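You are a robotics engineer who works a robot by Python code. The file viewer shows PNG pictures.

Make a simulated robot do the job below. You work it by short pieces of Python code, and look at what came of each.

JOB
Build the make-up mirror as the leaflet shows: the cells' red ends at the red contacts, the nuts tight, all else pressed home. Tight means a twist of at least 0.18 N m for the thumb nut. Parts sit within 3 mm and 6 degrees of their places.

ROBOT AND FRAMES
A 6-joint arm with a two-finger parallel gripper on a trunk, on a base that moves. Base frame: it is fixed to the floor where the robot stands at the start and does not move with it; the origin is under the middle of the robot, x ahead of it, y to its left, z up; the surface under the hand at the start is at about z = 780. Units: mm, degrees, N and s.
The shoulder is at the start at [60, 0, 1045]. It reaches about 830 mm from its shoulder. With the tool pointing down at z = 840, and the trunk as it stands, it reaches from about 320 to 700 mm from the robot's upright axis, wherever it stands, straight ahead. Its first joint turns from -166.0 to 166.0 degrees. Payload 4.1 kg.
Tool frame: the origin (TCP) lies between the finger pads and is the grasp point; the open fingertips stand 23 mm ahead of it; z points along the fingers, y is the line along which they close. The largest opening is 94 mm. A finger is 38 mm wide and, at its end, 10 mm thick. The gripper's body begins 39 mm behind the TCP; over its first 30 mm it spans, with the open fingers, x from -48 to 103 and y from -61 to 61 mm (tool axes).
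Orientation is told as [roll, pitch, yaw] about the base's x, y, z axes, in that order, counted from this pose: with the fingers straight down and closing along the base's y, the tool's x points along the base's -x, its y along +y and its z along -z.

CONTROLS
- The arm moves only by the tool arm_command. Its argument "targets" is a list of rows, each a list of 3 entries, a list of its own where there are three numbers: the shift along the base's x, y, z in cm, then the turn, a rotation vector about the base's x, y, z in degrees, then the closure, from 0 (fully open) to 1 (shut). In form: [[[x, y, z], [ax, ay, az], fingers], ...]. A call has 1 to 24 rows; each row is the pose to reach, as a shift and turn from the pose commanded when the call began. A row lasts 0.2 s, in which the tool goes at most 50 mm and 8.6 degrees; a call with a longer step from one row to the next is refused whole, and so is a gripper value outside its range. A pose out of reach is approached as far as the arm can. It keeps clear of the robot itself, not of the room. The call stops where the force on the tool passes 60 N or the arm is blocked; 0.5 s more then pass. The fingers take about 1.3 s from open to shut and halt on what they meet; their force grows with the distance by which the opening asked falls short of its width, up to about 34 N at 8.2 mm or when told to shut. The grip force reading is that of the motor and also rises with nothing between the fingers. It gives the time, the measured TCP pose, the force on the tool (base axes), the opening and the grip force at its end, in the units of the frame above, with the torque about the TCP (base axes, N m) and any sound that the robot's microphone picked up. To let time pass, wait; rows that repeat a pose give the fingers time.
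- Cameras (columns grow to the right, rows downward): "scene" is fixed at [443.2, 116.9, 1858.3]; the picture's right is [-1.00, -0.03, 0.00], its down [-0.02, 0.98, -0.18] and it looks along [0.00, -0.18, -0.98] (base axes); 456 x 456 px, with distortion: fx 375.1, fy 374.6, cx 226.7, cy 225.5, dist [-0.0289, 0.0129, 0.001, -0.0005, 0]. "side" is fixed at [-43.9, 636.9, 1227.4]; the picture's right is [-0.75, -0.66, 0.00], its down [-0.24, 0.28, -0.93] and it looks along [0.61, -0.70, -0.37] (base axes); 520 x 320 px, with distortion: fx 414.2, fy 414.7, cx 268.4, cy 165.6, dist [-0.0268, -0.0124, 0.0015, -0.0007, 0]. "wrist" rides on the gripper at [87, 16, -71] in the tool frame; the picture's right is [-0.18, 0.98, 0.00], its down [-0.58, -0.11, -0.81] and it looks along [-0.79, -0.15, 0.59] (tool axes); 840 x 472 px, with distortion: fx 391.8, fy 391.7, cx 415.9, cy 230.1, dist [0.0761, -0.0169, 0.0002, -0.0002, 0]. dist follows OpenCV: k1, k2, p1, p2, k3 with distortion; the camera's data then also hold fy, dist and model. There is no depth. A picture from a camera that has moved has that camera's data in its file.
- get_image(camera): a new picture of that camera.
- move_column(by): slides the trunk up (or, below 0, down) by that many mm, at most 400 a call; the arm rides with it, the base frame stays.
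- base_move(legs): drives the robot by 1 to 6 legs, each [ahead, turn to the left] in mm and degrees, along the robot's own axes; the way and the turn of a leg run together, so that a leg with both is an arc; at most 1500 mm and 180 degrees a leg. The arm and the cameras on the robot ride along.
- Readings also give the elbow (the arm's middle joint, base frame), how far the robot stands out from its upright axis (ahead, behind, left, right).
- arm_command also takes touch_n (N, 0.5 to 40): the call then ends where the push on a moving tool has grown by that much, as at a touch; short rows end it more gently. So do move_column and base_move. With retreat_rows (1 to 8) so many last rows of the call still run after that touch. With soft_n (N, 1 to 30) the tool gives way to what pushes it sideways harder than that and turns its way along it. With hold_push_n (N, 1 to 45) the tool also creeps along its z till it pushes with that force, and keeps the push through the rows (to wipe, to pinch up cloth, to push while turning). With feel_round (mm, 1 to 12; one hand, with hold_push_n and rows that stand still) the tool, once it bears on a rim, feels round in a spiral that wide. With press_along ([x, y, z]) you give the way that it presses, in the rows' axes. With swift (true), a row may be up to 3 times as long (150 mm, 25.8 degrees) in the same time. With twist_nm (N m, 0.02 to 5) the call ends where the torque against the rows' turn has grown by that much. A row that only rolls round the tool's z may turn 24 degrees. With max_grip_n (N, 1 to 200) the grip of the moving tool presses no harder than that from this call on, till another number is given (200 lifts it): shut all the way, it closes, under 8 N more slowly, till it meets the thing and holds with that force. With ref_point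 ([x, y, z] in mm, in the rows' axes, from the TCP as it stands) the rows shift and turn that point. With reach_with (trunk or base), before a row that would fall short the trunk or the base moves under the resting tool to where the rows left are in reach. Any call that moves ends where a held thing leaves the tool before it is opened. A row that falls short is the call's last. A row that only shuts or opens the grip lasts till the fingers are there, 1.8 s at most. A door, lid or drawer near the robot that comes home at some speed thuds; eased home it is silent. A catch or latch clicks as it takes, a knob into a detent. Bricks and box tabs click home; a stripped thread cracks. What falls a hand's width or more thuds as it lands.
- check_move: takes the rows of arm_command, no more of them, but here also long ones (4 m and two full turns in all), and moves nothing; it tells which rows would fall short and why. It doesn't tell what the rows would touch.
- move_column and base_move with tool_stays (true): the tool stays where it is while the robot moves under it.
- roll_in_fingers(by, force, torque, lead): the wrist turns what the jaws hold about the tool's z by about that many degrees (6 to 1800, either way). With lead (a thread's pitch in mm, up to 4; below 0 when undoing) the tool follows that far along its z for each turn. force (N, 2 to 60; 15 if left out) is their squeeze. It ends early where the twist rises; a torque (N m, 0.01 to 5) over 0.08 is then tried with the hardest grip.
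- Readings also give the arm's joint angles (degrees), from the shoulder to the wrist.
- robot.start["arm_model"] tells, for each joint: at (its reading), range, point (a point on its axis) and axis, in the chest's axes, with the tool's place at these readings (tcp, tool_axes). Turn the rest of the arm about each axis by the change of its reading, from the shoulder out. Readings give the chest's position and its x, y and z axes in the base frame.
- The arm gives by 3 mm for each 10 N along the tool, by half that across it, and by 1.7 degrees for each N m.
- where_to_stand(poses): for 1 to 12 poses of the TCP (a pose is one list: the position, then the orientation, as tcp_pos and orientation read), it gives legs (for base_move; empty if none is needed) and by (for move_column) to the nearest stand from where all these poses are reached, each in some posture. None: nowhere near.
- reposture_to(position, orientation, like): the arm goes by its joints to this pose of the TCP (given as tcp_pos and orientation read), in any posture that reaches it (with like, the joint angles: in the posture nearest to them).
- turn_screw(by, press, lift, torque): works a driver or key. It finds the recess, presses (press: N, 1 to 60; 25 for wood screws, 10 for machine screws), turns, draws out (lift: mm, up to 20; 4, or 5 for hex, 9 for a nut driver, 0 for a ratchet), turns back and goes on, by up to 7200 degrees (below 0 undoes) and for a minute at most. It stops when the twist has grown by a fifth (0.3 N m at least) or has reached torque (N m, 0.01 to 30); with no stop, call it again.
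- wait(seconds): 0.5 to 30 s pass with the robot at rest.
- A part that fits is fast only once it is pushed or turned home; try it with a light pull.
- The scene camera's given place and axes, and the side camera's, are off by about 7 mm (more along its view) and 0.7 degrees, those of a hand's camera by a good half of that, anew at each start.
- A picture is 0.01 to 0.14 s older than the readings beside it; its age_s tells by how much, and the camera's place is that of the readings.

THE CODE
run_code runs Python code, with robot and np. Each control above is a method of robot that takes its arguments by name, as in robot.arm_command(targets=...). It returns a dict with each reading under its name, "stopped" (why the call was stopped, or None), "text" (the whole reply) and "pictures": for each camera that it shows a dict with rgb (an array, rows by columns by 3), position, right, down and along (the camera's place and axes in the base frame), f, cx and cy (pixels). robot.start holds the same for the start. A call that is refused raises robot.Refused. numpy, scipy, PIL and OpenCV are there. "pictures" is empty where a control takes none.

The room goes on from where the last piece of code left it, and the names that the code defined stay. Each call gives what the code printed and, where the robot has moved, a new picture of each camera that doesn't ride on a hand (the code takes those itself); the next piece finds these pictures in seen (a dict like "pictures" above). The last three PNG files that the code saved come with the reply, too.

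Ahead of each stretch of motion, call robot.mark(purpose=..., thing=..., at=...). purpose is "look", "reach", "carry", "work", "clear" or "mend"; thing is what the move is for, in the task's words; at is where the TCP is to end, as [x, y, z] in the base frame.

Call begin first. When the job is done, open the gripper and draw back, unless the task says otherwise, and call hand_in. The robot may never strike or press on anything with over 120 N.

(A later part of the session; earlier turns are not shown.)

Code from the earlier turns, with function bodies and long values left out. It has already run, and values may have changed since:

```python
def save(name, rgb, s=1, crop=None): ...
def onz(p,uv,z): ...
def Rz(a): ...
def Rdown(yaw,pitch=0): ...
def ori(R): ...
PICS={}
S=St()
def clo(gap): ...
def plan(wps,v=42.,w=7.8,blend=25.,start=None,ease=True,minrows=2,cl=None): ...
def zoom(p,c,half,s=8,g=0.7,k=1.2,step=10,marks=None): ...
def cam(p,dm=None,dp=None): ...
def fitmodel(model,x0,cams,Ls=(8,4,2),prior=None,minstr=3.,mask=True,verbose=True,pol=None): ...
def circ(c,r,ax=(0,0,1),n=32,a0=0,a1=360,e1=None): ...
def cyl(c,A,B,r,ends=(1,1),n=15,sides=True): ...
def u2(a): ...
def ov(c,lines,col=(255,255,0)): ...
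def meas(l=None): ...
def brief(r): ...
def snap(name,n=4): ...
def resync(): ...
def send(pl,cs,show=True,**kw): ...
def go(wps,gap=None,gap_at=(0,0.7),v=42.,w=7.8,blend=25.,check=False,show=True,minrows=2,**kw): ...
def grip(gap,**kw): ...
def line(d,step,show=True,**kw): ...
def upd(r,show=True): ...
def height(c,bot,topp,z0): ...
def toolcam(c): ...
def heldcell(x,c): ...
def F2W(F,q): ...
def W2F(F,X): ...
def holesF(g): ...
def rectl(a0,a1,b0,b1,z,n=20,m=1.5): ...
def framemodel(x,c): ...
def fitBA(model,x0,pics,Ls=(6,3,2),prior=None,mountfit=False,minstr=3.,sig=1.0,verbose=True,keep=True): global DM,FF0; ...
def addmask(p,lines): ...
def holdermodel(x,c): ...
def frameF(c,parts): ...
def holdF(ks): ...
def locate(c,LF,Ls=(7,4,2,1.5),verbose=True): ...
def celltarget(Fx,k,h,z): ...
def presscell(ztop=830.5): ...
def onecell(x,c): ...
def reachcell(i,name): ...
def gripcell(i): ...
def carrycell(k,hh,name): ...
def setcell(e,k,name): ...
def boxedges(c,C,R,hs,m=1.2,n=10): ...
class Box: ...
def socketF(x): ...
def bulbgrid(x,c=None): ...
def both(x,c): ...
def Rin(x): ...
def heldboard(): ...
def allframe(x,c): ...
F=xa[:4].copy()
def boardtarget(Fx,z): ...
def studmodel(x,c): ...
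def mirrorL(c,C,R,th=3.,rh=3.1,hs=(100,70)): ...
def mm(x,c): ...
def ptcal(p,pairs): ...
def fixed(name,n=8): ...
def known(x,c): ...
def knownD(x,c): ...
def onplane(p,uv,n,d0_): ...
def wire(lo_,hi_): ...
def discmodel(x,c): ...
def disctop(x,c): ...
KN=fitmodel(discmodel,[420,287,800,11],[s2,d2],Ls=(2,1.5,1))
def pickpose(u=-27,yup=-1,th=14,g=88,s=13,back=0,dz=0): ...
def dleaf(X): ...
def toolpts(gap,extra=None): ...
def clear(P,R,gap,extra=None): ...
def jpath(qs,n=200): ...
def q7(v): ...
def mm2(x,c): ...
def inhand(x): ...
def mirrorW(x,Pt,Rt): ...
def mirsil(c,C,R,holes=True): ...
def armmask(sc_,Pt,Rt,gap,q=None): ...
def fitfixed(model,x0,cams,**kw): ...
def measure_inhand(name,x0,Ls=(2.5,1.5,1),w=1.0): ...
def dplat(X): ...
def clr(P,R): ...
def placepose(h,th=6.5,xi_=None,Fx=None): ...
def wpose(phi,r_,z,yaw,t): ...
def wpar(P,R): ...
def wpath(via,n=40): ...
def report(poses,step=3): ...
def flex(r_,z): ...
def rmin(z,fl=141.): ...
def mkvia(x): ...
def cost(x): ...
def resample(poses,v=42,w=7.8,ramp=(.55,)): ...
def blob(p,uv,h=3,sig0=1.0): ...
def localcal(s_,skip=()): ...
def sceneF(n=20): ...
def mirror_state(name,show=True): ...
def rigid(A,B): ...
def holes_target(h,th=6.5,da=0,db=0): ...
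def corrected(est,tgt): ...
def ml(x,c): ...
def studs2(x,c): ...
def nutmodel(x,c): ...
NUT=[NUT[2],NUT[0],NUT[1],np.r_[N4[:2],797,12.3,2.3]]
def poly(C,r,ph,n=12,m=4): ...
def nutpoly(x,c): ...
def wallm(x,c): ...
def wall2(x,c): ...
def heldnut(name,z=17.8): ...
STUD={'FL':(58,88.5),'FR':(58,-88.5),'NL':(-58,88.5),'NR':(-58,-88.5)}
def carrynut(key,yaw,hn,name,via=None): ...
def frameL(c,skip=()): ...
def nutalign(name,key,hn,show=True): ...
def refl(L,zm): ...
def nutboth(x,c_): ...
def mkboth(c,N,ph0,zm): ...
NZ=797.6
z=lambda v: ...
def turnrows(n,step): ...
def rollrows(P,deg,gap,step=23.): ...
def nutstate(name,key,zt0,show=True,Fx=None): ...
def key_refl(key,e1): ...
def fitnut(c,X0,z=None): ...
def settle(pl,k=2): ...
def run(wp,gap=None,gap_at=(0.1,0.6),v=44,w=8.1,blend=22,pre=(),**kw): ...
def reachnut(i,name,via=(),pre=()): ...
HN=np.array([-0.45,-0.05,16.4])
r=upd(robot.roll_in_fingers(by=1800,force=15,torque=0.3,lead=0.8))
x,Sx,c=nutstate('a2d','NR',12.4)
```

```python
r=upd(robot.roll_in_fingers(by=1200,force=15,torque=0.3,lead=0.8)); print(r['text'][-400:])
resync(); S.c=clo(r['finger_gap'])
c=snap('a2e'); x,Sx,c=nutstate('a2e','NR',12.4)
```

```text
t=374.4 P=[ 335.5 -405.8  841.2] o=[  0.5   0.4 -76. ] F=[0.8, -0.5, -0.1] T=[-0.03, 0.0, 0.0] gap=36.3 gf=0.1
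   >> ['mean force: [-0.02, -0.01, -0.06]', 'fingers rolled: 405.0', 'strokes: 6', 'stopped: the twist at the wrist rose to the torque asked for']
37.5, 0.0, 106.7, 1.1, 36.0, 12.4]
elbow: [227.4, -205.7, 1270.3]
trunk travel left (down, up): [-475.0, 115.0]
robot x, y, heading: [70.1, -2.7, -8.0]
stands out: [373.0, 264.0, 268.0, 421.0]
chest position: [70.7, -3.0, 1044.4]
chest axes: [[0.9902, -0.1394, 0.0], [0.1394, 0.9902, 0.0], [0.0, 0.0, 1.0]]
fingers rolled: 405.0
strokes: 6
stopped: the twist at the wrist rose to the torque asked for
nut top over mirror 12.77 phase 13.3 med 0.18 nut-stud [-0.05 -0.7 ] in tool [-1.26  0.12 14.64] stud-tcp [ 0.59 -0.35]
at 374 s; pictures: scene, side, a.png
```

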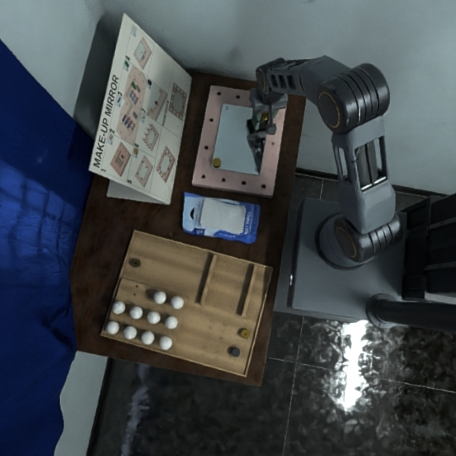

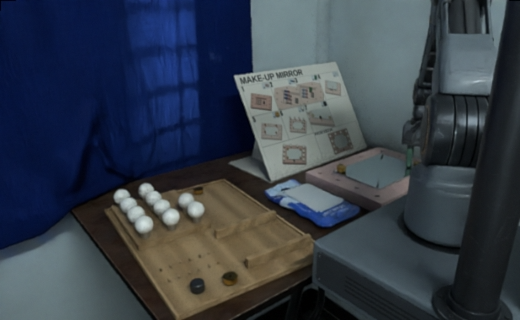

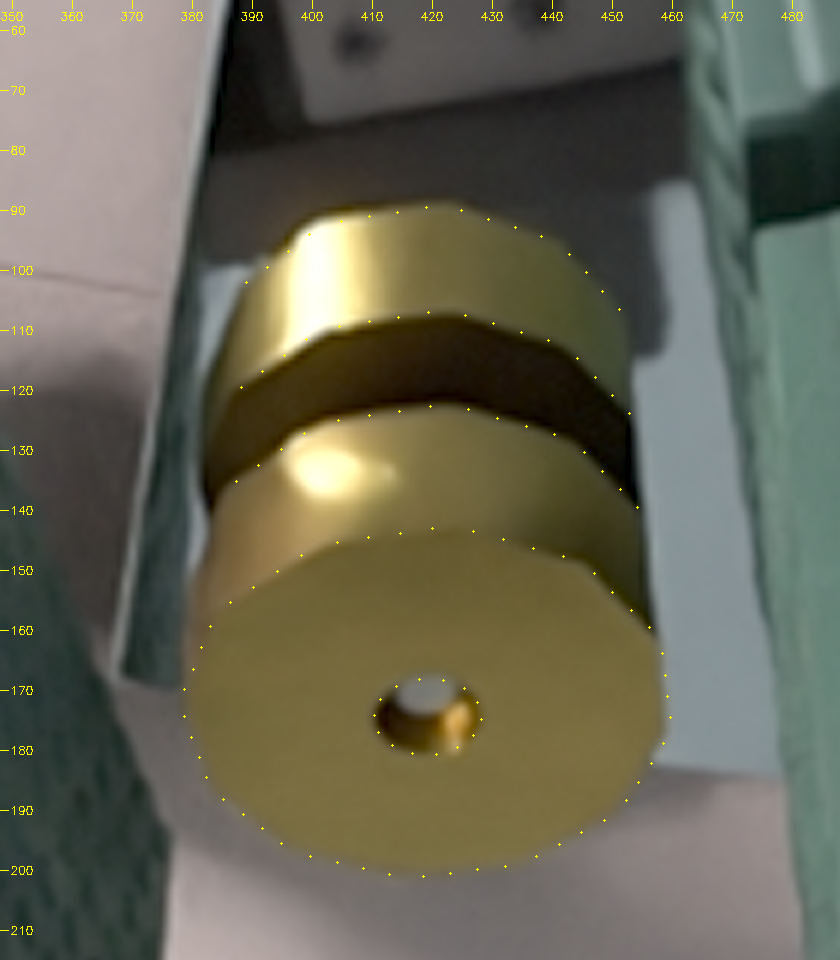

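```python
y=reachnut(2,'third thumb nut')
print(list(PICS)[-22:])
```

```text
t=378.2 P=[703.2  47.5 847.4] o=[  0.3   0.2 -14.6] F=[-0.2, -0.3, 0.3] T=[0.01, -0.01, 0.03] gap=32.5 gf=0.2
nut [703.98  49.44  12.84   4.81] med 0.12 [44]
offset [1.05 2.09] cmd-meas [ 0.71 -0.16  0.93]
['m9', 'm10', 'm11', 'n0', 'n0b', 'n0c', 'n0d', 'n0e', 'n0f', 'n0g', 'n0h', 'n0i', 'n0j', 'n1', 'n1b', 'hn1', 'a2', 'a2b', 'a2c', 'a2d', 'a2e', 'n2']
at 378 s; pictures: scene, side, a.png
```

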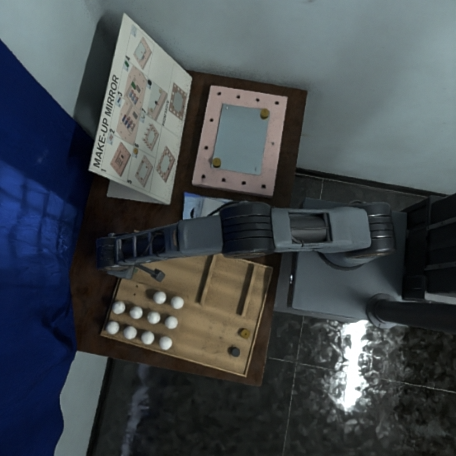

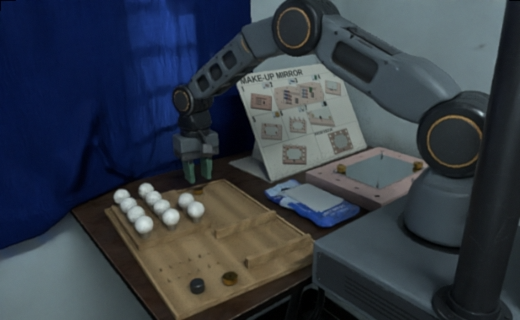

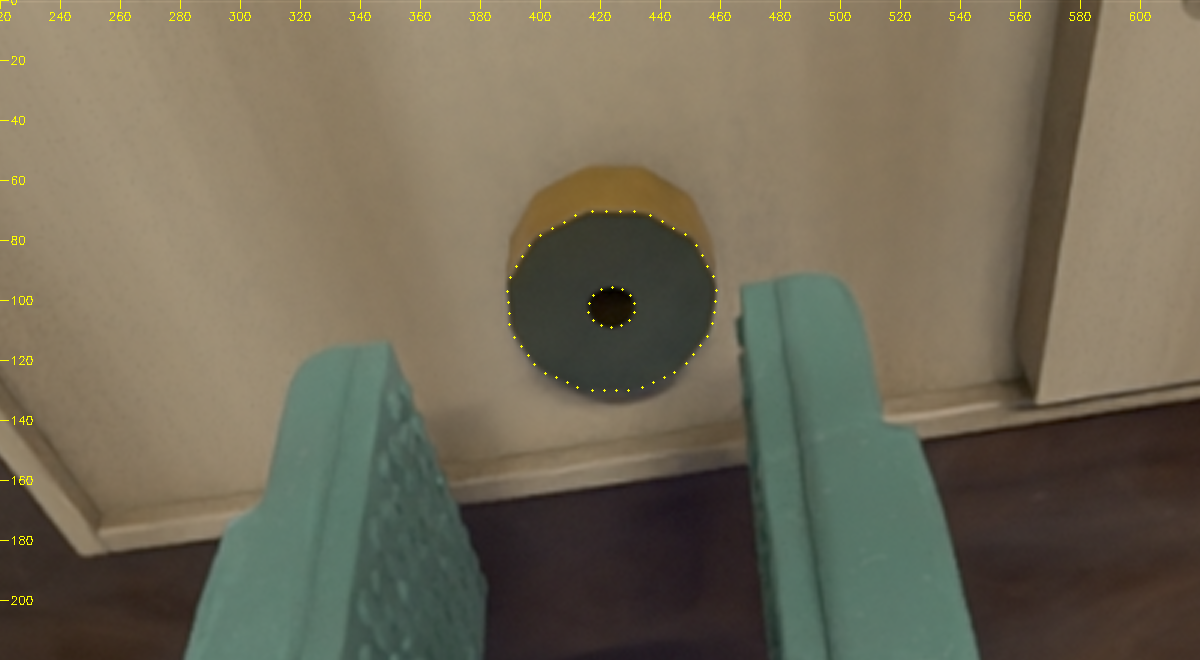

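```python
c=cam(PICS['n2']); w=onz(c,np.array([420,156.]),785.6); print('wall',w,(w[:2]-y[:2])@u2(-14.4)[:2])
def downnut(y,name,yaw,c):
    T=np.r_[S.P[:2]+(y[:2]-c['Pt'][:2])-0.5*(S.P-c['Pt'])[:2],813.6]; R=Rdown(yaw); y0=ori(S.R)[2]
    send([(np.r_[T[:2],837],Rdown((y0+yaw)/2),0),(np.r_[T[:2],823],R,0),(np.r_[T[:2],815.8],R,0),(T,R,0)],[S.c]*4)
    c=snap(name); y=fitnut(c,y); e=y[:2]-c['Pt'][:2]; print('in tool',(c['Rt'].T@(np.r_[y[:2],NZ]-c['Pt'])).round(2),'e',e.round(2),'cmd-meas',(S.P-c['Pt']).round(2))
    save('a.png',zoom(c,(418,150),(110,90),5,marks=[ov(c,nutpoly([y[0],y[1],NZ,y[2],y[3]],c))]))
    return e,c
if (w[:2]-y[:2])@u2(-14.4)[:2]>26: e,c=downnut(y,'n2b',-25.2,c)
```

```text
wall [737.11614357  32.83744565 785.6       ] 36.22867181996069
t=379.3 P=[704.   48.  814.3] o=[  0.2   0.2 -25.4] F=[0.4, 0.4, -0.1] T=[0.0, -0.02, 0.02] gap=32.5 gf=0.1
nut [703.66  48.92  12.81   2.59] med 0.11 [47]
in tool [ 0.62  0.68 16.72] e [-0.31  0.96] cmd-meas [ 0.36  1.41 -0.72]
at 379 s; pictures: scene, side, a.png
```

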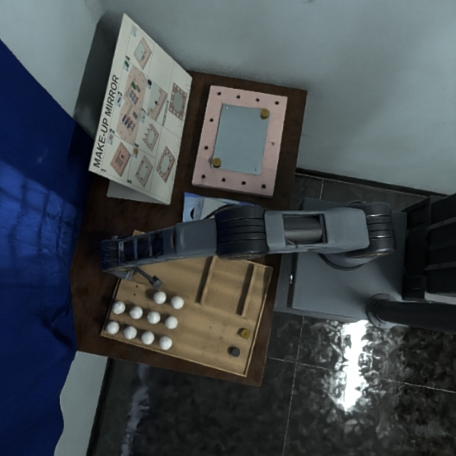

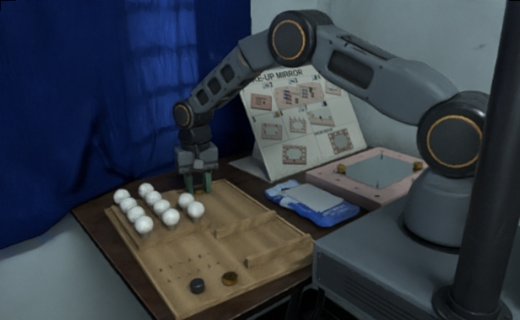

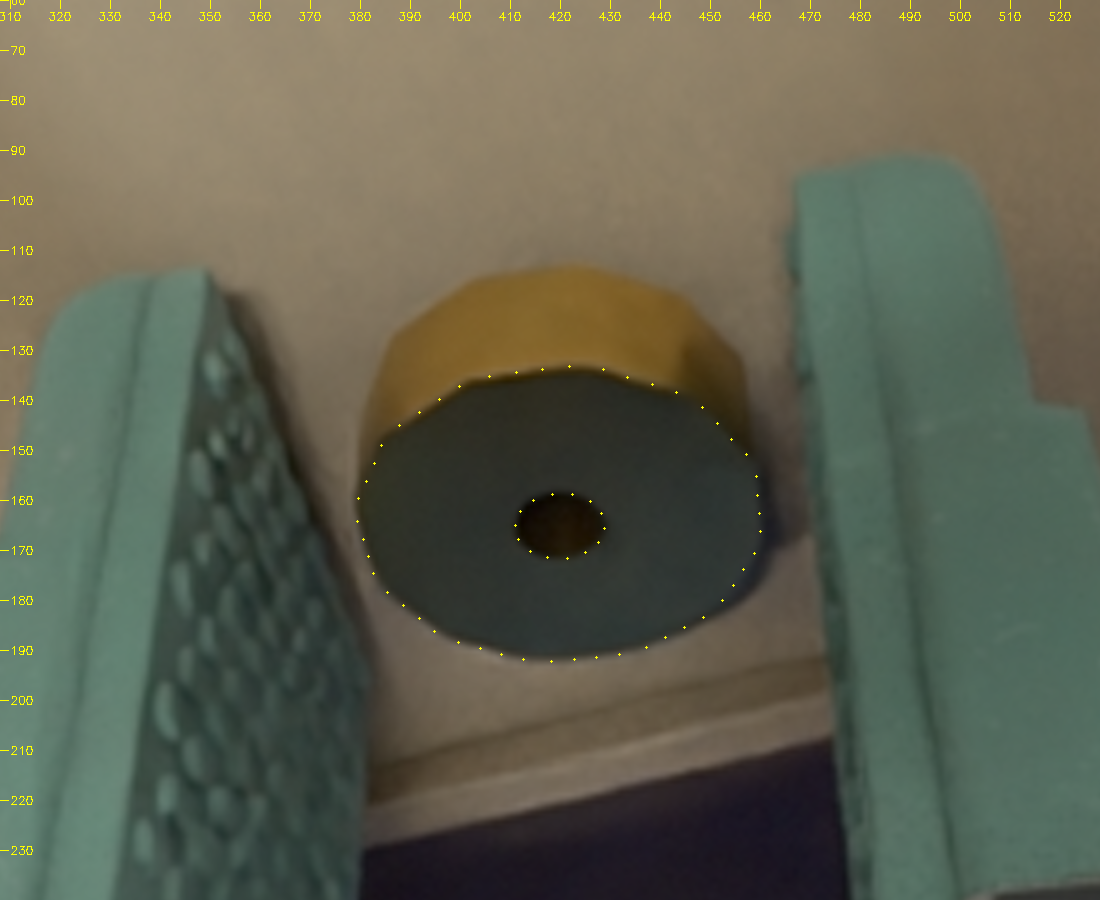

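```python
Tn=F2W(F,[*STUD['FR'],0])
for yw in (-30,-90,-150,-180,-210,-230): print(yw,clr(np.r_[Tn[:2],840],Rdown(yw)).round(0))
send([(S.P,S.R,0)],[1.0],max_grip_n=20)
def held(name,z):
    snap(name); x=heldnut(name,z); cp=heldnut.t['position']; x=cp+(x-cp)*(z-cp[2])/(x[2]-cp[2]); print('held',x.round(2)); return x
HN=held('hn2',meas()[0][2]-NZ)
if 21<S.r['finger_gap']<25.5:
    HN[0]-=0.3
    T=carrynut('FR',-30,HN,'third thumb nut')
    c=snap('a3'); addmask(PICS['a3'],[circ(HN,13.3),circ(HN+[0,0,12],13.3)])
    e,es=nutalign('a3','FR',HN); print(S.r["joints allow a turn about the tool's z of"], c['Pt'])
    save('b.png',zoom(c,(420,236),(419,235),1,step=50,marks=[ov(c,locate.lines)]))
```

```text
-30 [104.  61. 200. 520.  -7.]
-90 [101.  69. 247. 466.  -7.]
-150 [ 68.  56. 257. 502.  -7.]
-180 [ 65.  69. 247. 527.  -7.]
-210 [ 75.  48. 259. 521.  -7.]
-230 [ 91.  23. 265. 514.  -7.]
t=380.0 P=[704.   48.  814.2] o=[  0.2   0.2 -25.4] F=[0.1, 0.6, -1.2] T=[0.0, -0.01, -0.02] gap=25.0 gf=14.3
   >> ['mean force: [0.01, -0.12, 0.25]']
fit [-0.33 -0.19 17.36] n [43] med 0.13
held [ 0.39 -0.06 16.61]
t=383.9 P=[ 448.6 -425.8  855.6] o=[  0.1  -0.  -29.9] F=[1.8, -0.4, -0.2] T=[0.02, 0.0, 0.0] gap=24.4 gf=19.9
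fit [ 4.0650e+02 -3.2772e+02  8.1014e+02 -8.7100e+00 -0.0000e+00 -5.0000e-02] n [63] med 0.13
fit [ 450.2  -424.33] n [3] med 0.32
frame says [2.07 1.57] stud says [1.84 1.22] cmd-meas [1.41 0.2  0.13] [  0.09  -0.   -29.91]
[190.0, -150.0] [ 448.45357982 -425.58102451  855.98610053]
at 384 s; pictures: scene, side, a.png, b.png
```

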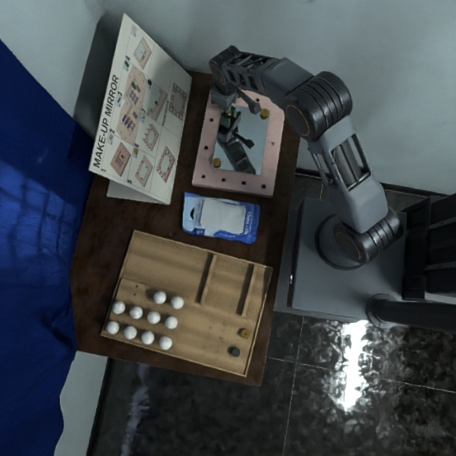

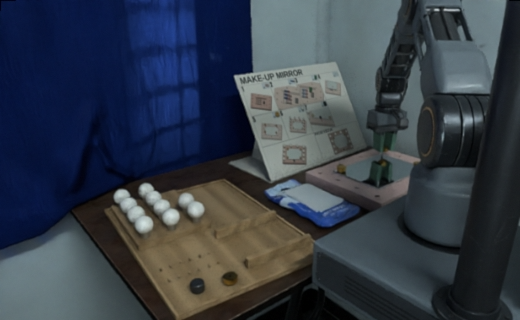

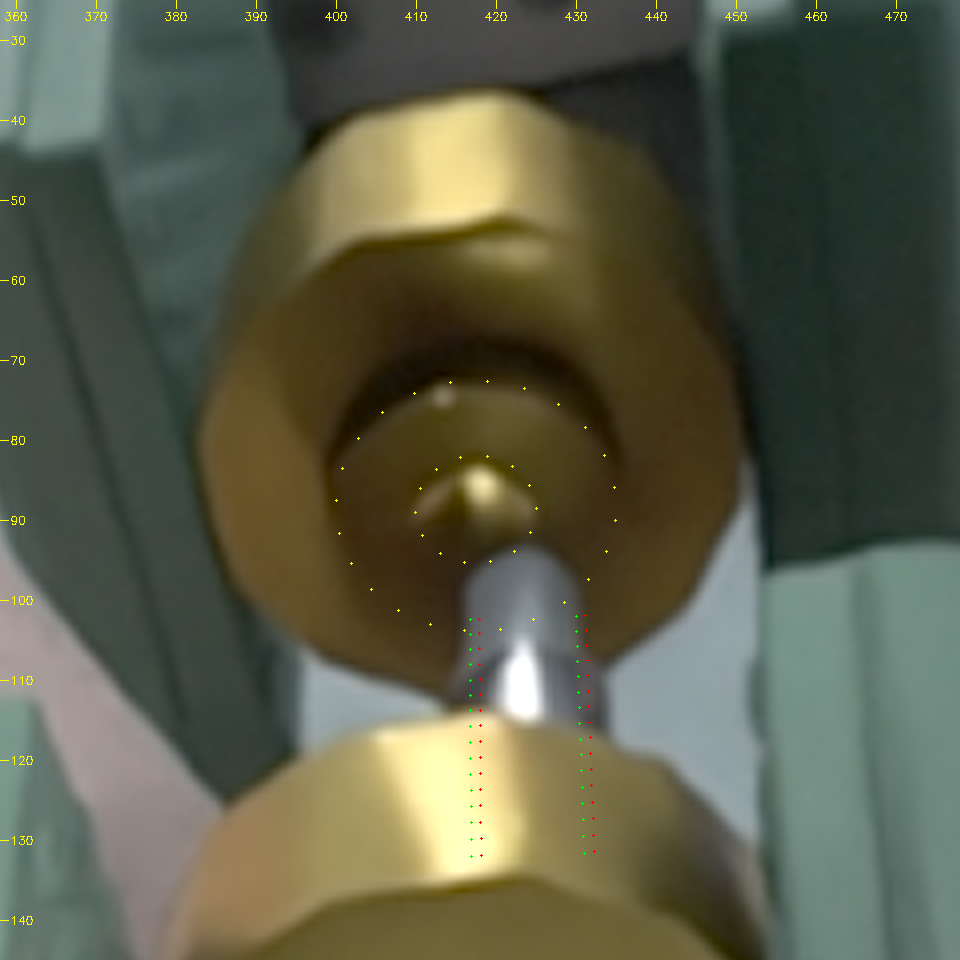

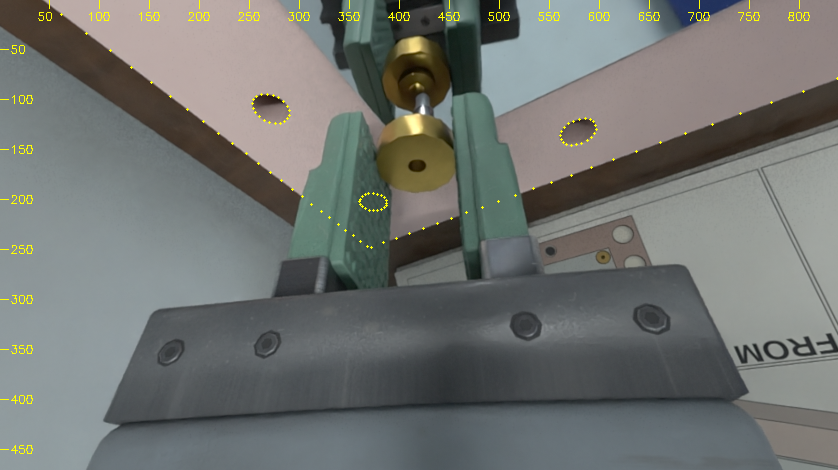

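```python
def setnut(key,e,es,name,HN):
    d=(e+es)/2-0.5*(S.P-meas()[0])[:2]
    line([d[0],d[1],-1.5],1.4)
    c=snap(name); addmask(PICS[name],[circ(HN,13.3),circ(HN+[0,0,12],13.3)])
    e,es=nutalign(name,key,HN)
    if np.linalg.norm((e+es)/2)<0.8:
        r=line([0,0,-10],1.25,touch_n=3)
        import shutil; shutil.copy('a.png','b.png')
        snap(name+'c'); x,Sx,c=nutstate(name+'c',key,16.0); print(S.P,meas()[0]); return e,es,x,Sx,c
    return e,es,None,None,None
e,es,x,Sx,c=setnut('FR',e,es,'a3b',HN)
```

```text
t=384.5 P=[ 449.9 -424.3  854.5] o=[  0.1  -0.  -29.9] F=[-0.2, -0.1, -0.6] T=[0.01, 0.0, 0.01] gap=24.4 gf=20.1
fit [ 4.0683e+02 -3.2753e+02  8.0974e+02 -8.7300e+00  2.0000e-02 -1.0000e-02] n [59] med 0.09
fit [ 450.49 -424.09] n [2] med 0.38
frame says [0.82 0.67] stud says [0.58 0.39] cmd-meas [1.17 0.32 0.11] [ 1.000e-01  2.000e-02 -2.994e+01]
at 385 s; pictures: scene, side, a.png
```

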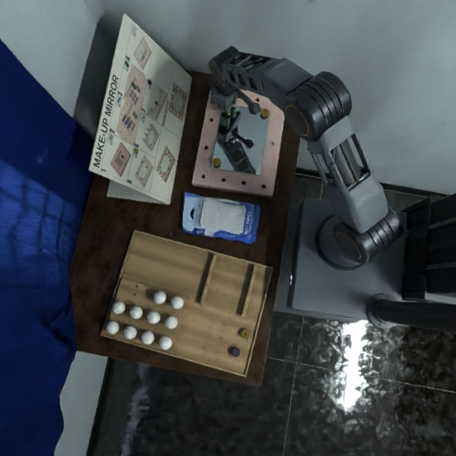

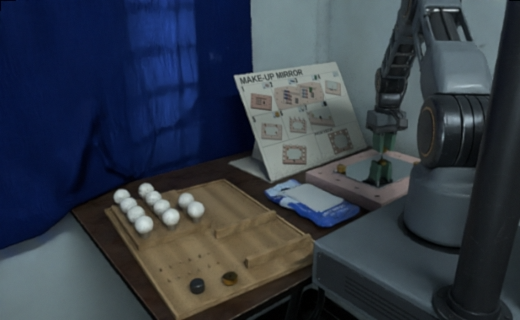

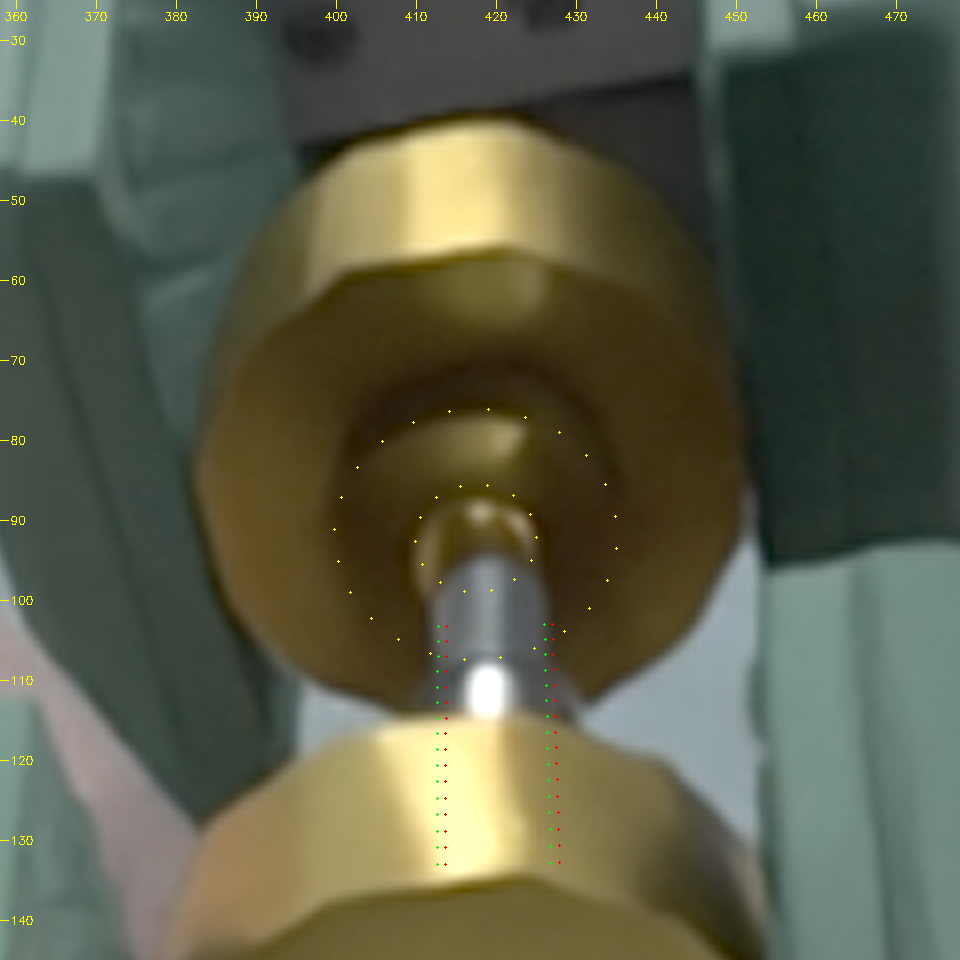

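```python
def lowernut(d,key,name):
    P0=S.P+[d[0],d[1],0]; R0_=S.R.copy()
    r=send([(P0+[0,0,-1.25*(i+1)],S.R,0) for i in range(8)],[1.0]*8,touch_n=3)
    if r['stopped']: S.P=np.r_[P0[:2],meas()[0][2]]; S.R=R0_
    snap(name); x,Sx,c=nutstate(name,key,16.0); print(S.P,meas()[0]); return x,Sx,c
x,Sx,c=lowernut([0.3,0.3],'FR','a3c')
```

```text
t=386.6 P=[ 451.2 -424.3  845.8] o=[  0.1  -0.1 -29.9] F=[0.0, -1.4, 0.1] T=[-0.02, 0.01, -0.03] gap=24.4 gf=19.5
   >> ["stopped in row 8: the force on the tool changed by as much as was asked; the commanded pose now lies on the row's line, as far along as the tool got"]
nut top over mirror 16.03 phase 27.8 med 0.12 nut-stud [ 0.12 -0.74] in tool [ 4.500e-01 -1.000e-02  1.636e+01] stud-tcp [-0.48  0.96]
[ 451.46413788 -423.89368958  845.78713844] [ 451.21067395 -424.2768304   845.78713844]
at 387 s; pictures: scene, side, a.png
```

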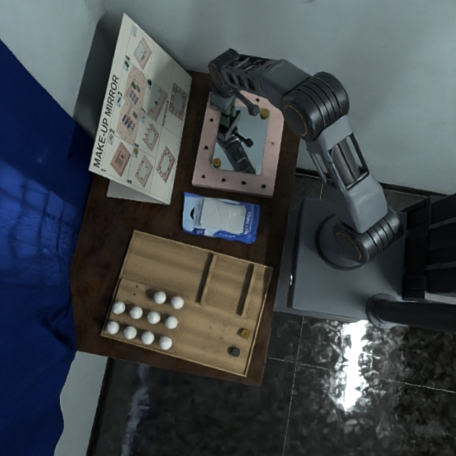

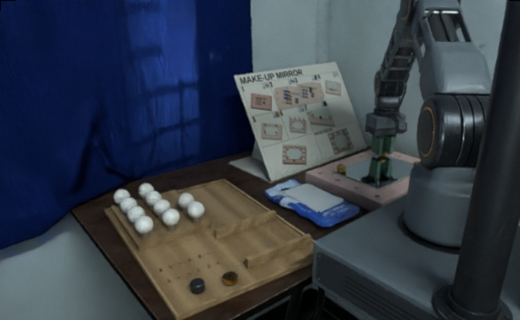

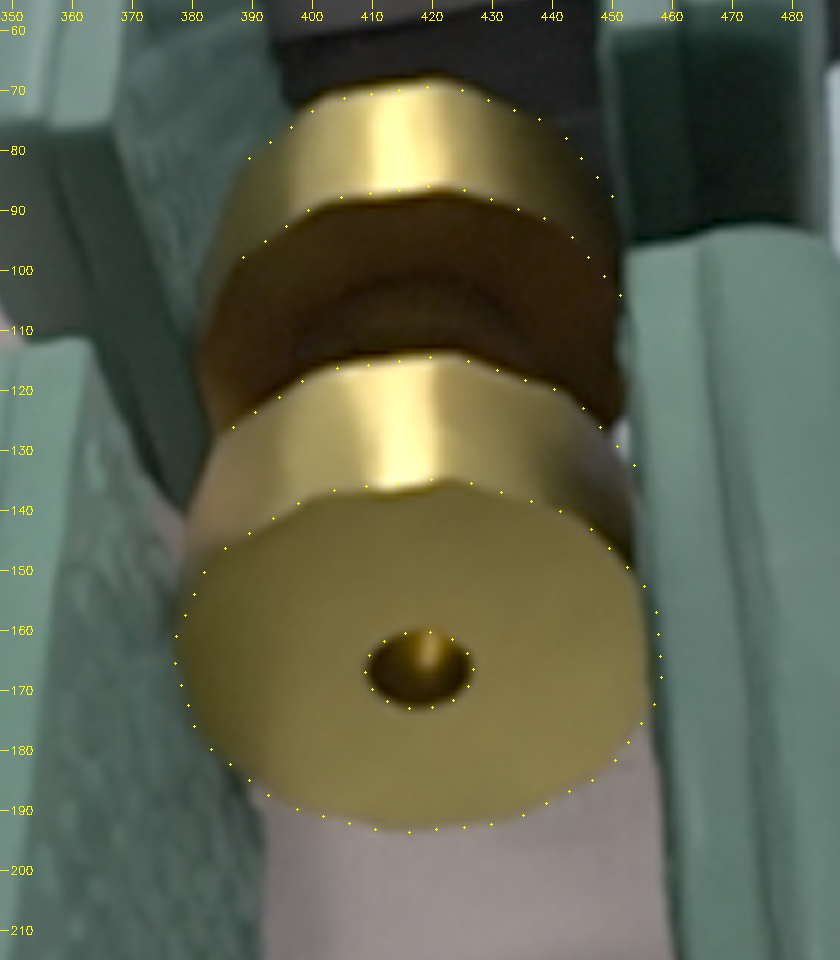

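```python
def screwnut(key,thing,name,d=(0,0)):
    robot.mark(purpose='work',thing=thing,at=[S.P[0],S.P[1],841.5])
    send([(S.P+[d[0],d[1],-0.8],S.R,0)],[1.0])
    tot=0
    for k in range(2):
        r=upd(robot.roll_in_fingers(by=1800 if k==0 else 1000,force=15,torque=0.3,lead=0.8))
        resync(); S.c=clo(r['finger_gap'])
        snap(name+str(k)); x,Sx,c=nutstate(name+str(k),key,13.5 if 'stopped:' not in r['text'] else 12.5)
        if 'stopped:' in r['text'] or x[2]>15.3 or S.P[2]<840.5: break
    return r
r=screwnut('FR','third thumb nut','a3d',(-0.4,-0.1))
```

```text
t=386.9 P=[ 451.2 -424.3  845.7] o=[  0.1  -0.1 -29.9] F=[0.8, -0.9, 0.9] T=[-0.02, -0.01, 0.0] gap=24.4 gf=20.2
t=446.6 P=[ 450.2 -424.1  842.9] o=[-1.000e-01  1.000e-01  1.594e+02] F=[0.1, 0.4, -0.8] T=[0.02, -0.02, 0.03] gap=39.0 gf=0.0
   >> ['mean force: [-0.11, 0.02, -0.19]', 'fingers rolled: 1070.0', 'strokes: 7']
nut top over mirror 14.19 phase 7.4 med 0.13 nut-stud [ 0.28 -0.5 ] in tool [-0.51 -0.03 15.62] stud-tcp [-0.68  0.71]
t=498.7 P=[ 450.2 -424.3  841.6] o=[ 0.000e+00 -1.000e-01 -1.171e+02] F=[0.2, 0.1, 0.2] T=[-0.01, 0.01, 0.03] gap=39.0 gf=0.1
   >> ['mean force: [-0.19, -0.02, -0.14]', 'fingers rolled: 440.0', 'strokes: 6', 'stopped: the twist at the wrist rose to the torque asked for']
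nut top over mirror 12.79 phase 9.9 med 0.13 nut-stud [-0.15 -0.69] in tool [-0.23 -0.04 14.97] stud-tcp [-0.01  0.47]
at 499 s; pictures: scene, side, a.png
```

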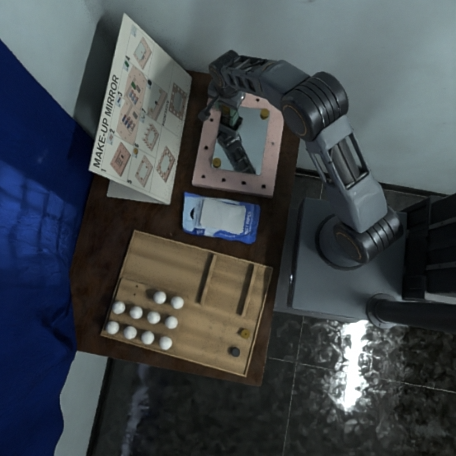

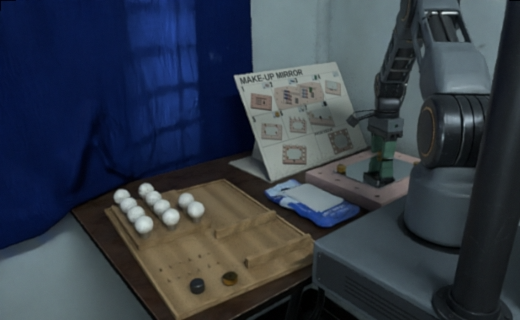

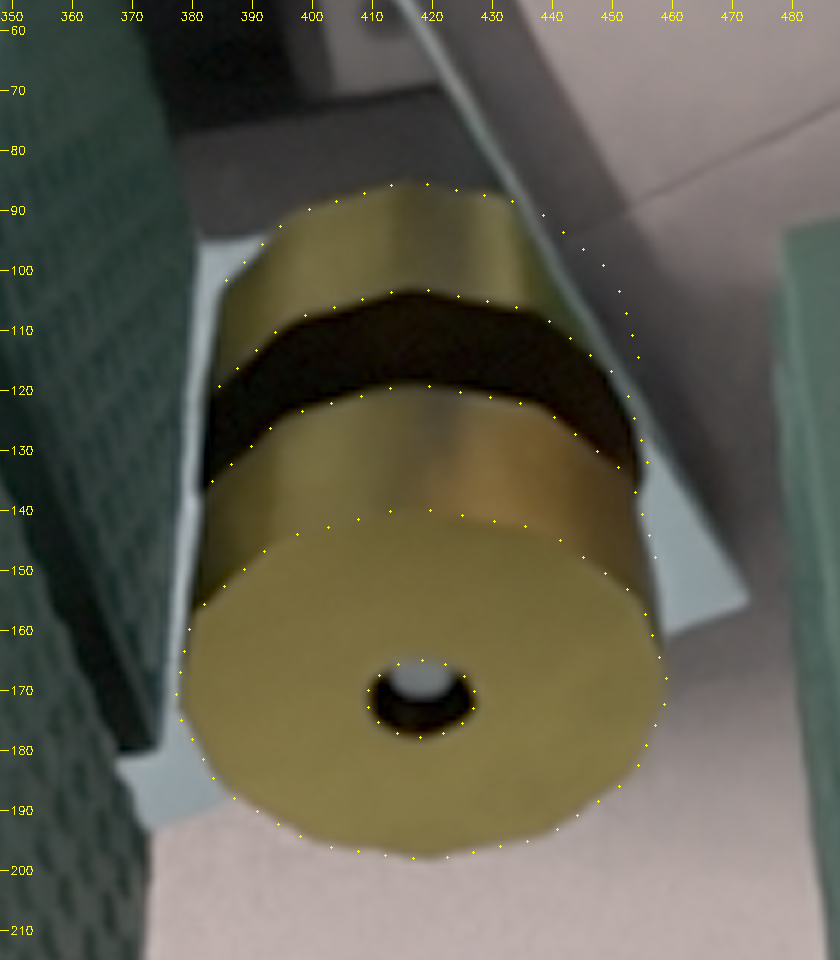

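```python
X=NUT[3]
for yw in (-30,-14.4,0,15,30): print(yw,clr(np.r_[X[:2],813.6],Rdown(yw)).round(0))
via=[(np.array([465,-80,900.]),Rdown(-55))]
wp=[(np.r_[S.P[:2],890],S.R)]+via+[(np.r_[X[:2],885],Rdown(0)),(np.r_[X[:2],848],Rdown(0)),(np.r_[X[:2],813.6],Rdown(0))]
t=go(wp,check=True)
print(np.min([clr(p,r) for p,r,_ in plan(wp)],0).round(0))
```

```text
-30 [370. 706.  92. 125. -33.]
-14.4 [367. 716.  93. 136. -33.]
0 [369. 717.  82. 126. -33.]
15 [376. 713.  55. 120. -33.]
30 [385. 695.  38. 119. -33.]
20 rows: every row is in reach
[110.  64.  82. 120. -33.]
at 499 s; pictures: scene, side
```

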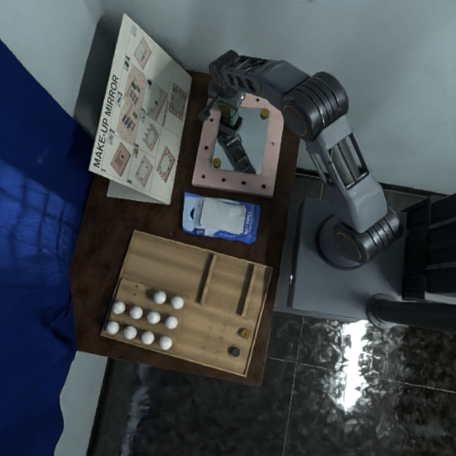

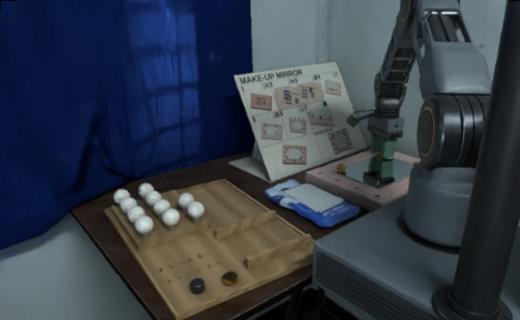

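```python
y=reachnut(3,'fourth thumb nut',via=[(np.array([465,-80,900.]),Rdown(-62))])
c=cam(PICS['n3']); save('b.png',zoom(c,(420,236),(419,235),1,step=50))
```

```text
t=503.2 P=[393.1 236.2 849.4] o=[  0.   -0.2 -14.6] F=[0.0, -0.1, -0.4] T=[0.0, -0.01, 0.03] gap=32.8 gf=0.2
nut [394.16 237.47  12.9  -10.32] med 0.00 [3]
offset [0.87 1.35] cmd-meas [-0.73  0.17 -1.44]
at 503 s; pictures: scene, side, a.png, b.png
```

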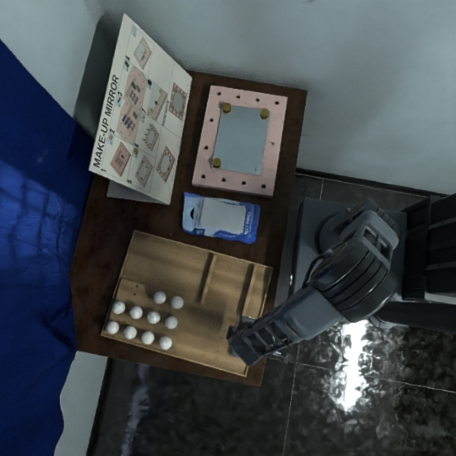

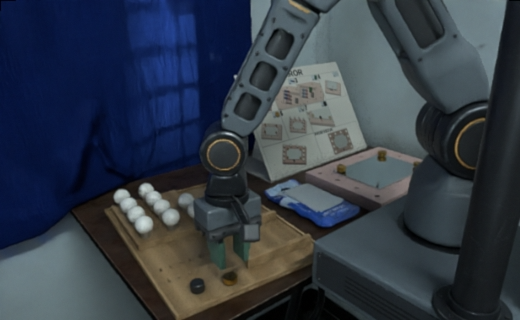

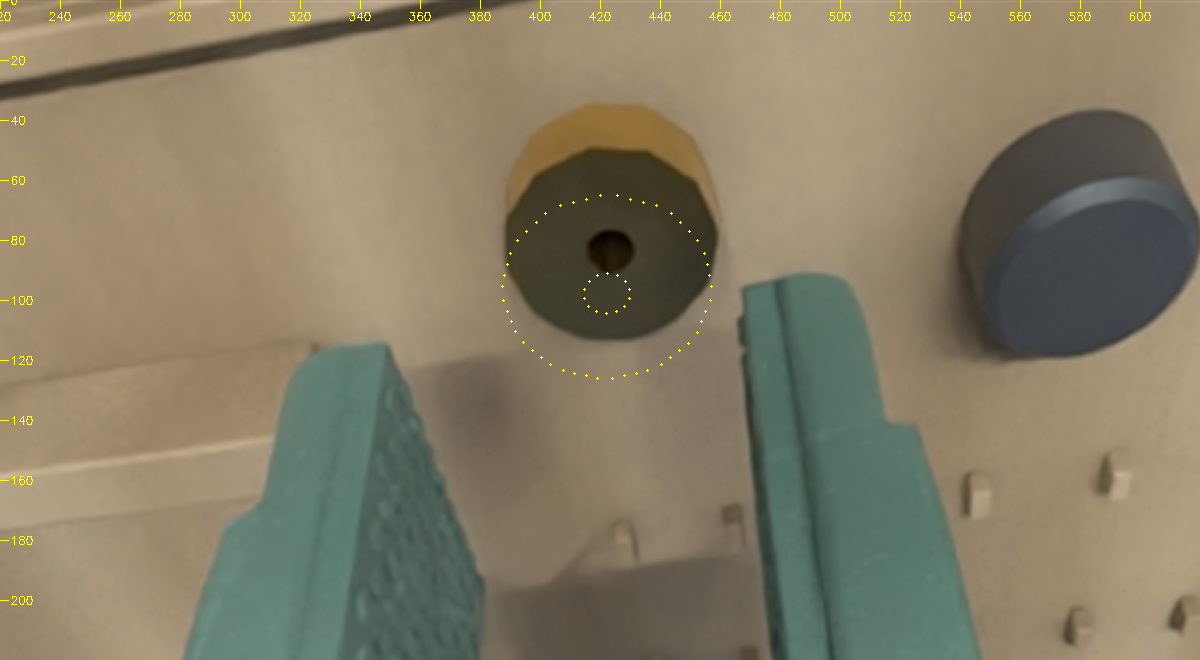

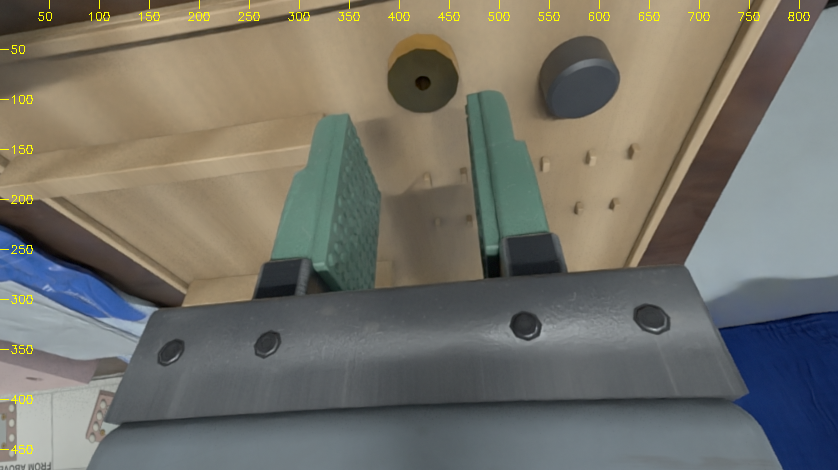

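```python
c=cam(PICS['n3']); X0=onz(c,np.array([423.5,83.]),NZ); y=fitnut(c,X0); print('offset',y[:2]-c['Pt'][:2])
for px,z in (((325,114),785.6),((310,145),800),((310,145),795)): 
    w=onz(c,np.array(px,float),z); print(w.round(1),(Rz(14.4)@(w-np.r_[y[:2],0]))[:2].round(1))
K0=onz(c,np.array([584,91.]),802); print(K0,KN)
km=lambda x,c_:cyl(c_,[x[0],x[1],785.6],[x[0],x[1],x[2]],x[3],n=6)
xk=fitmodel(km,[K0[0],K0[1],800,13],[c],Ls=(8,4,2,1.5),minstr=2)
save('a.png',zoom(c,(500,80),(130,60),5,step=20,marks=[ov(c,nutpoly([y[0],y[1],NZ,y[2],y[3]],c)),ov(c,km(xk,c))]))
```

```text
nut [389.17 240.2   12.77   1.43] med 0.11 [54]
offset [-4.11538298  4.08581067]
[392.1 194.2 785.6] [ 14.3 -43.8]
[393.6 188.1 800. ] [ 17.2 -49.4]
[396.9 184.6 795. ] [ 21.3 -51.9]
[412.98292912 289.77646895 802.        ] [417.60462557 288.5670867  798.44277467  12.05998949]
fit [415.26 289.69 799.34  11.89] n [50] med 0.08
at 503 s; pictures: a.png
```

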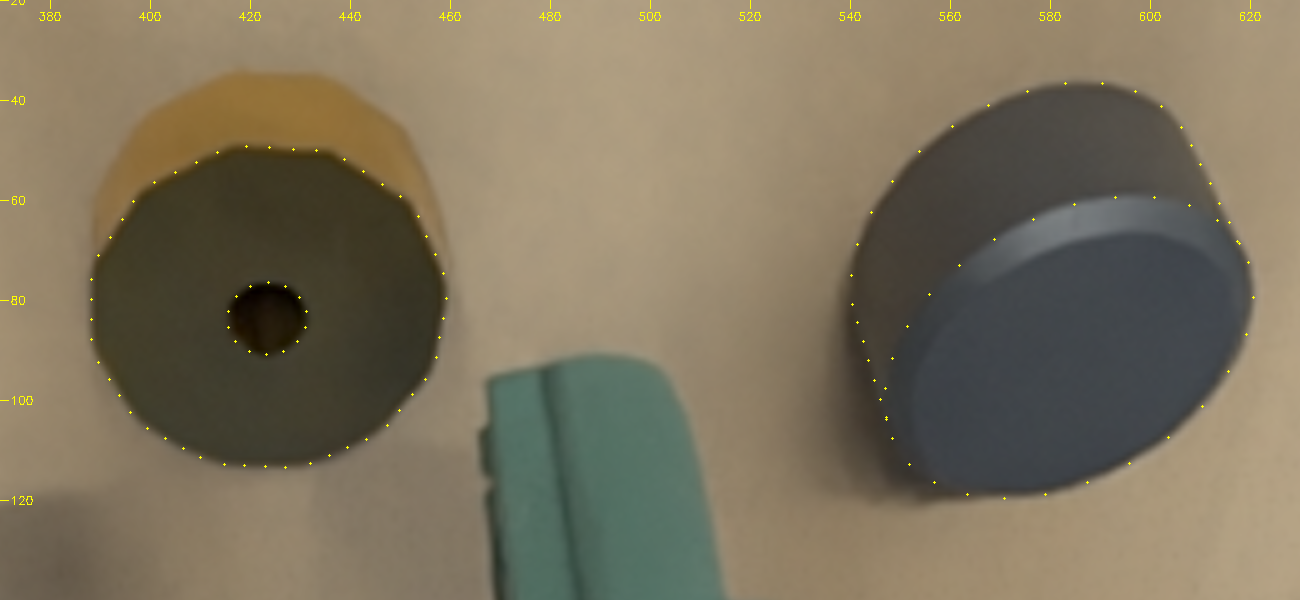

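```python
KN=np.array([415.26,289.69,800.6,11.9])
w=onz(c,np.array([360,11.]),789.9); dw=-(w[:2]-y[:2])@u2(-14.4)[:2]; print('wall',w,dw)
if dw>26: e,c=downnut(y,'n3b',-28.6,c)
```

```text
wall [362.09872146 230.40829673 789.9       ] 23.78839571208383
at 503 s; pictures: none, as the robot has not moved
```

```python
def downnut(y,name,yaw,c,z=813.6):
    T=np.r_[S.P[:2]+(y[:2]-c['Pt'][:2])-0.5*(S.P-c['Pt'])[:2],z]; R=Rdown(yaw); y0=ori(S.R)[2]
    send([(np.r_[T[:2],839],Rdown((y0+yaw)/2),0),(np.r_[T[:2],825],R,0),(np.r_[T[:2],z+2.5],R,0),(T,R,0)],[S.c]*4)
    c=snap(name); y=fitnut(c,y); e=y[:2]-c['Pt'][:2]; print('in tool',(c['Rt'].T@(np.r_[y[:2],NZ]-c['Pt'])).round(2),'e',e.round(2),'cmd-meas',(S.P-c['Pt']).round(2))
    save('a.png',zoom(c,(418,150),(110,90),5,marks=[ov(c,nutpoly([y[0],y[1],NZ,y[2],y[3]],c))]))
    return e,c
e,c=downnut(y,'n3b',-24.5,c,814.0)
```

```text
t=504.2 P=[389.5 239.9 815.5] o=[  0.   -0.2 -24.4] F=[0.3, 0.3, -0.7] T=[-0.02, 0.0, -0.02] gap=32.8 gf=0.0
nut [388.72 239.82  12.88   0.43] med 0.09 [40]
in tool [ 0.55 -0.66 18.14] e [-0.72 -0.4 ] cmd-meas [-0.64  0.07 -1.74]
at 504 s; pictures: scene, side, a.png
```

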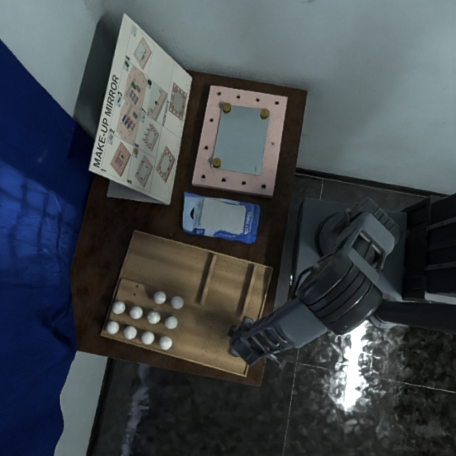

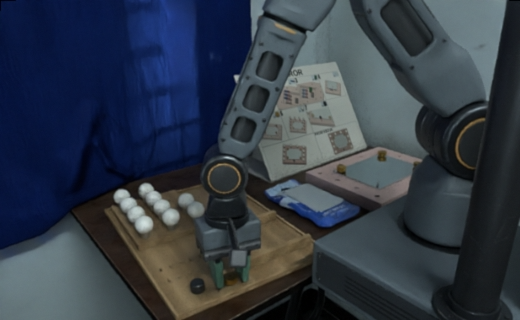

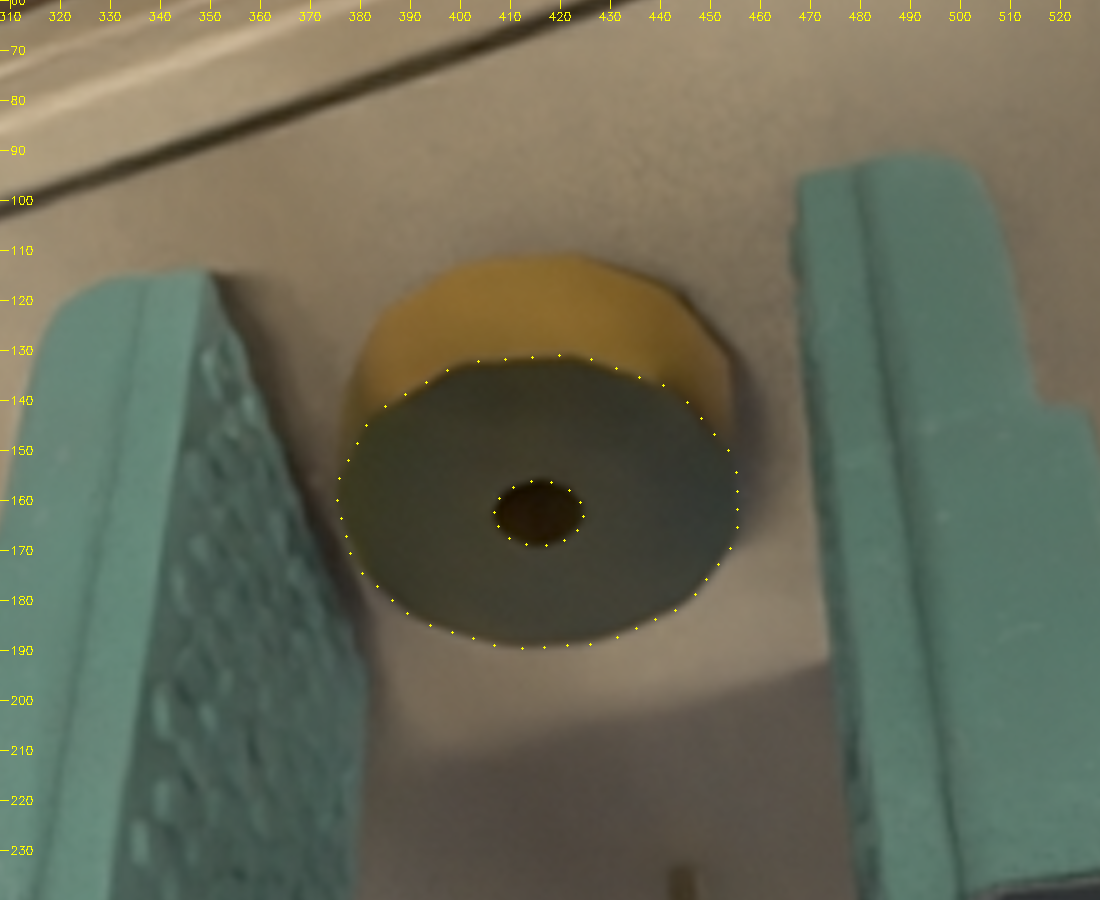

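```python
Tn=F2W(F,[*STUD['NL'],0])
for yw in (-30,-90,-150,-180,-210): print(yw,clr(np.r_[Tn[:2],840],Rdown(yw)).round(0))
P1=S.P+[-0.2,-0.2,-1.0]
send([(P1,Rdown(-28),0),(P1,Rdown(-28),0)],[S.c,1.0],max_grip_n=20)
HN=held('hn3',meas()[0][2]-NZ)
if 21<S.r['finger_gap']<25.8:
    HN[0]-=0.15
    T=carrynut('NL',-28,HN,'fourth thumb nut',via=[(np.array([450,0,890.]),Rdown(-28))])
    c=snap('a4'); addmask(PICS['a4'],[circ(HN,13.3),circ(HN+[0,0,12],13.3)])
    e,es=nutalign('a4','NL',HN); print(S.r["joints allow a turn about the tool's z of"], c['Pt'])
    save('b.png',zoom(c,(420,236),(419,235),1,step=50,marks=[ov(c,locate.lines)]))
```

```text
-30 [201. 238.  45. 382.  -7.]
-90 [209. 246.  91. 319.  -7.]
-150 [165. 233.  76. 339.  -7.]
-180 [162. 246.  88. 375.  -7.]
-210 [172. 225.  86. 382.  -7.]
t=505.3 P=[389.5 240.6 814.1] o=[ -0.   -0.2 -28.1] F=[0.2, -0.4, 1.0] T=[-0.02, 0.03, -0.01] gap=24.8 gf=19.0
fit [-1.22 -0.28 17.87] n [45] med 0.04
held [ 0.17 -0.03 16.45]
t=509.1 P=[ 362.6 -232.7  856.8] o=[ -0.   -0.2 -28.1] F=[0.3, 0.9, -0.9] T=[-0.01, 0.01, 0.03] gap=24.8 gf=19.2
fit [ 4.0689e+02 -3.2771e+02  8.0992e+02 -8.7800e+00  6.0000e-02 -0.0000e+00] n [118] med 0.07
fit [ 363.28 -230.97] n [3] med 0.09
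frame says [0.34 1.52] stud says [0.54 1.94] cmd-meas [-0.15  0.29 -1.15] [-1.000e-02 -1.900e-01 -2.817e+01]
[190.0, -150.0] [ 362.70233054 -232.85303295  857.10758857]
at 509 s; pictures: scene, side, a.png, b.png
```

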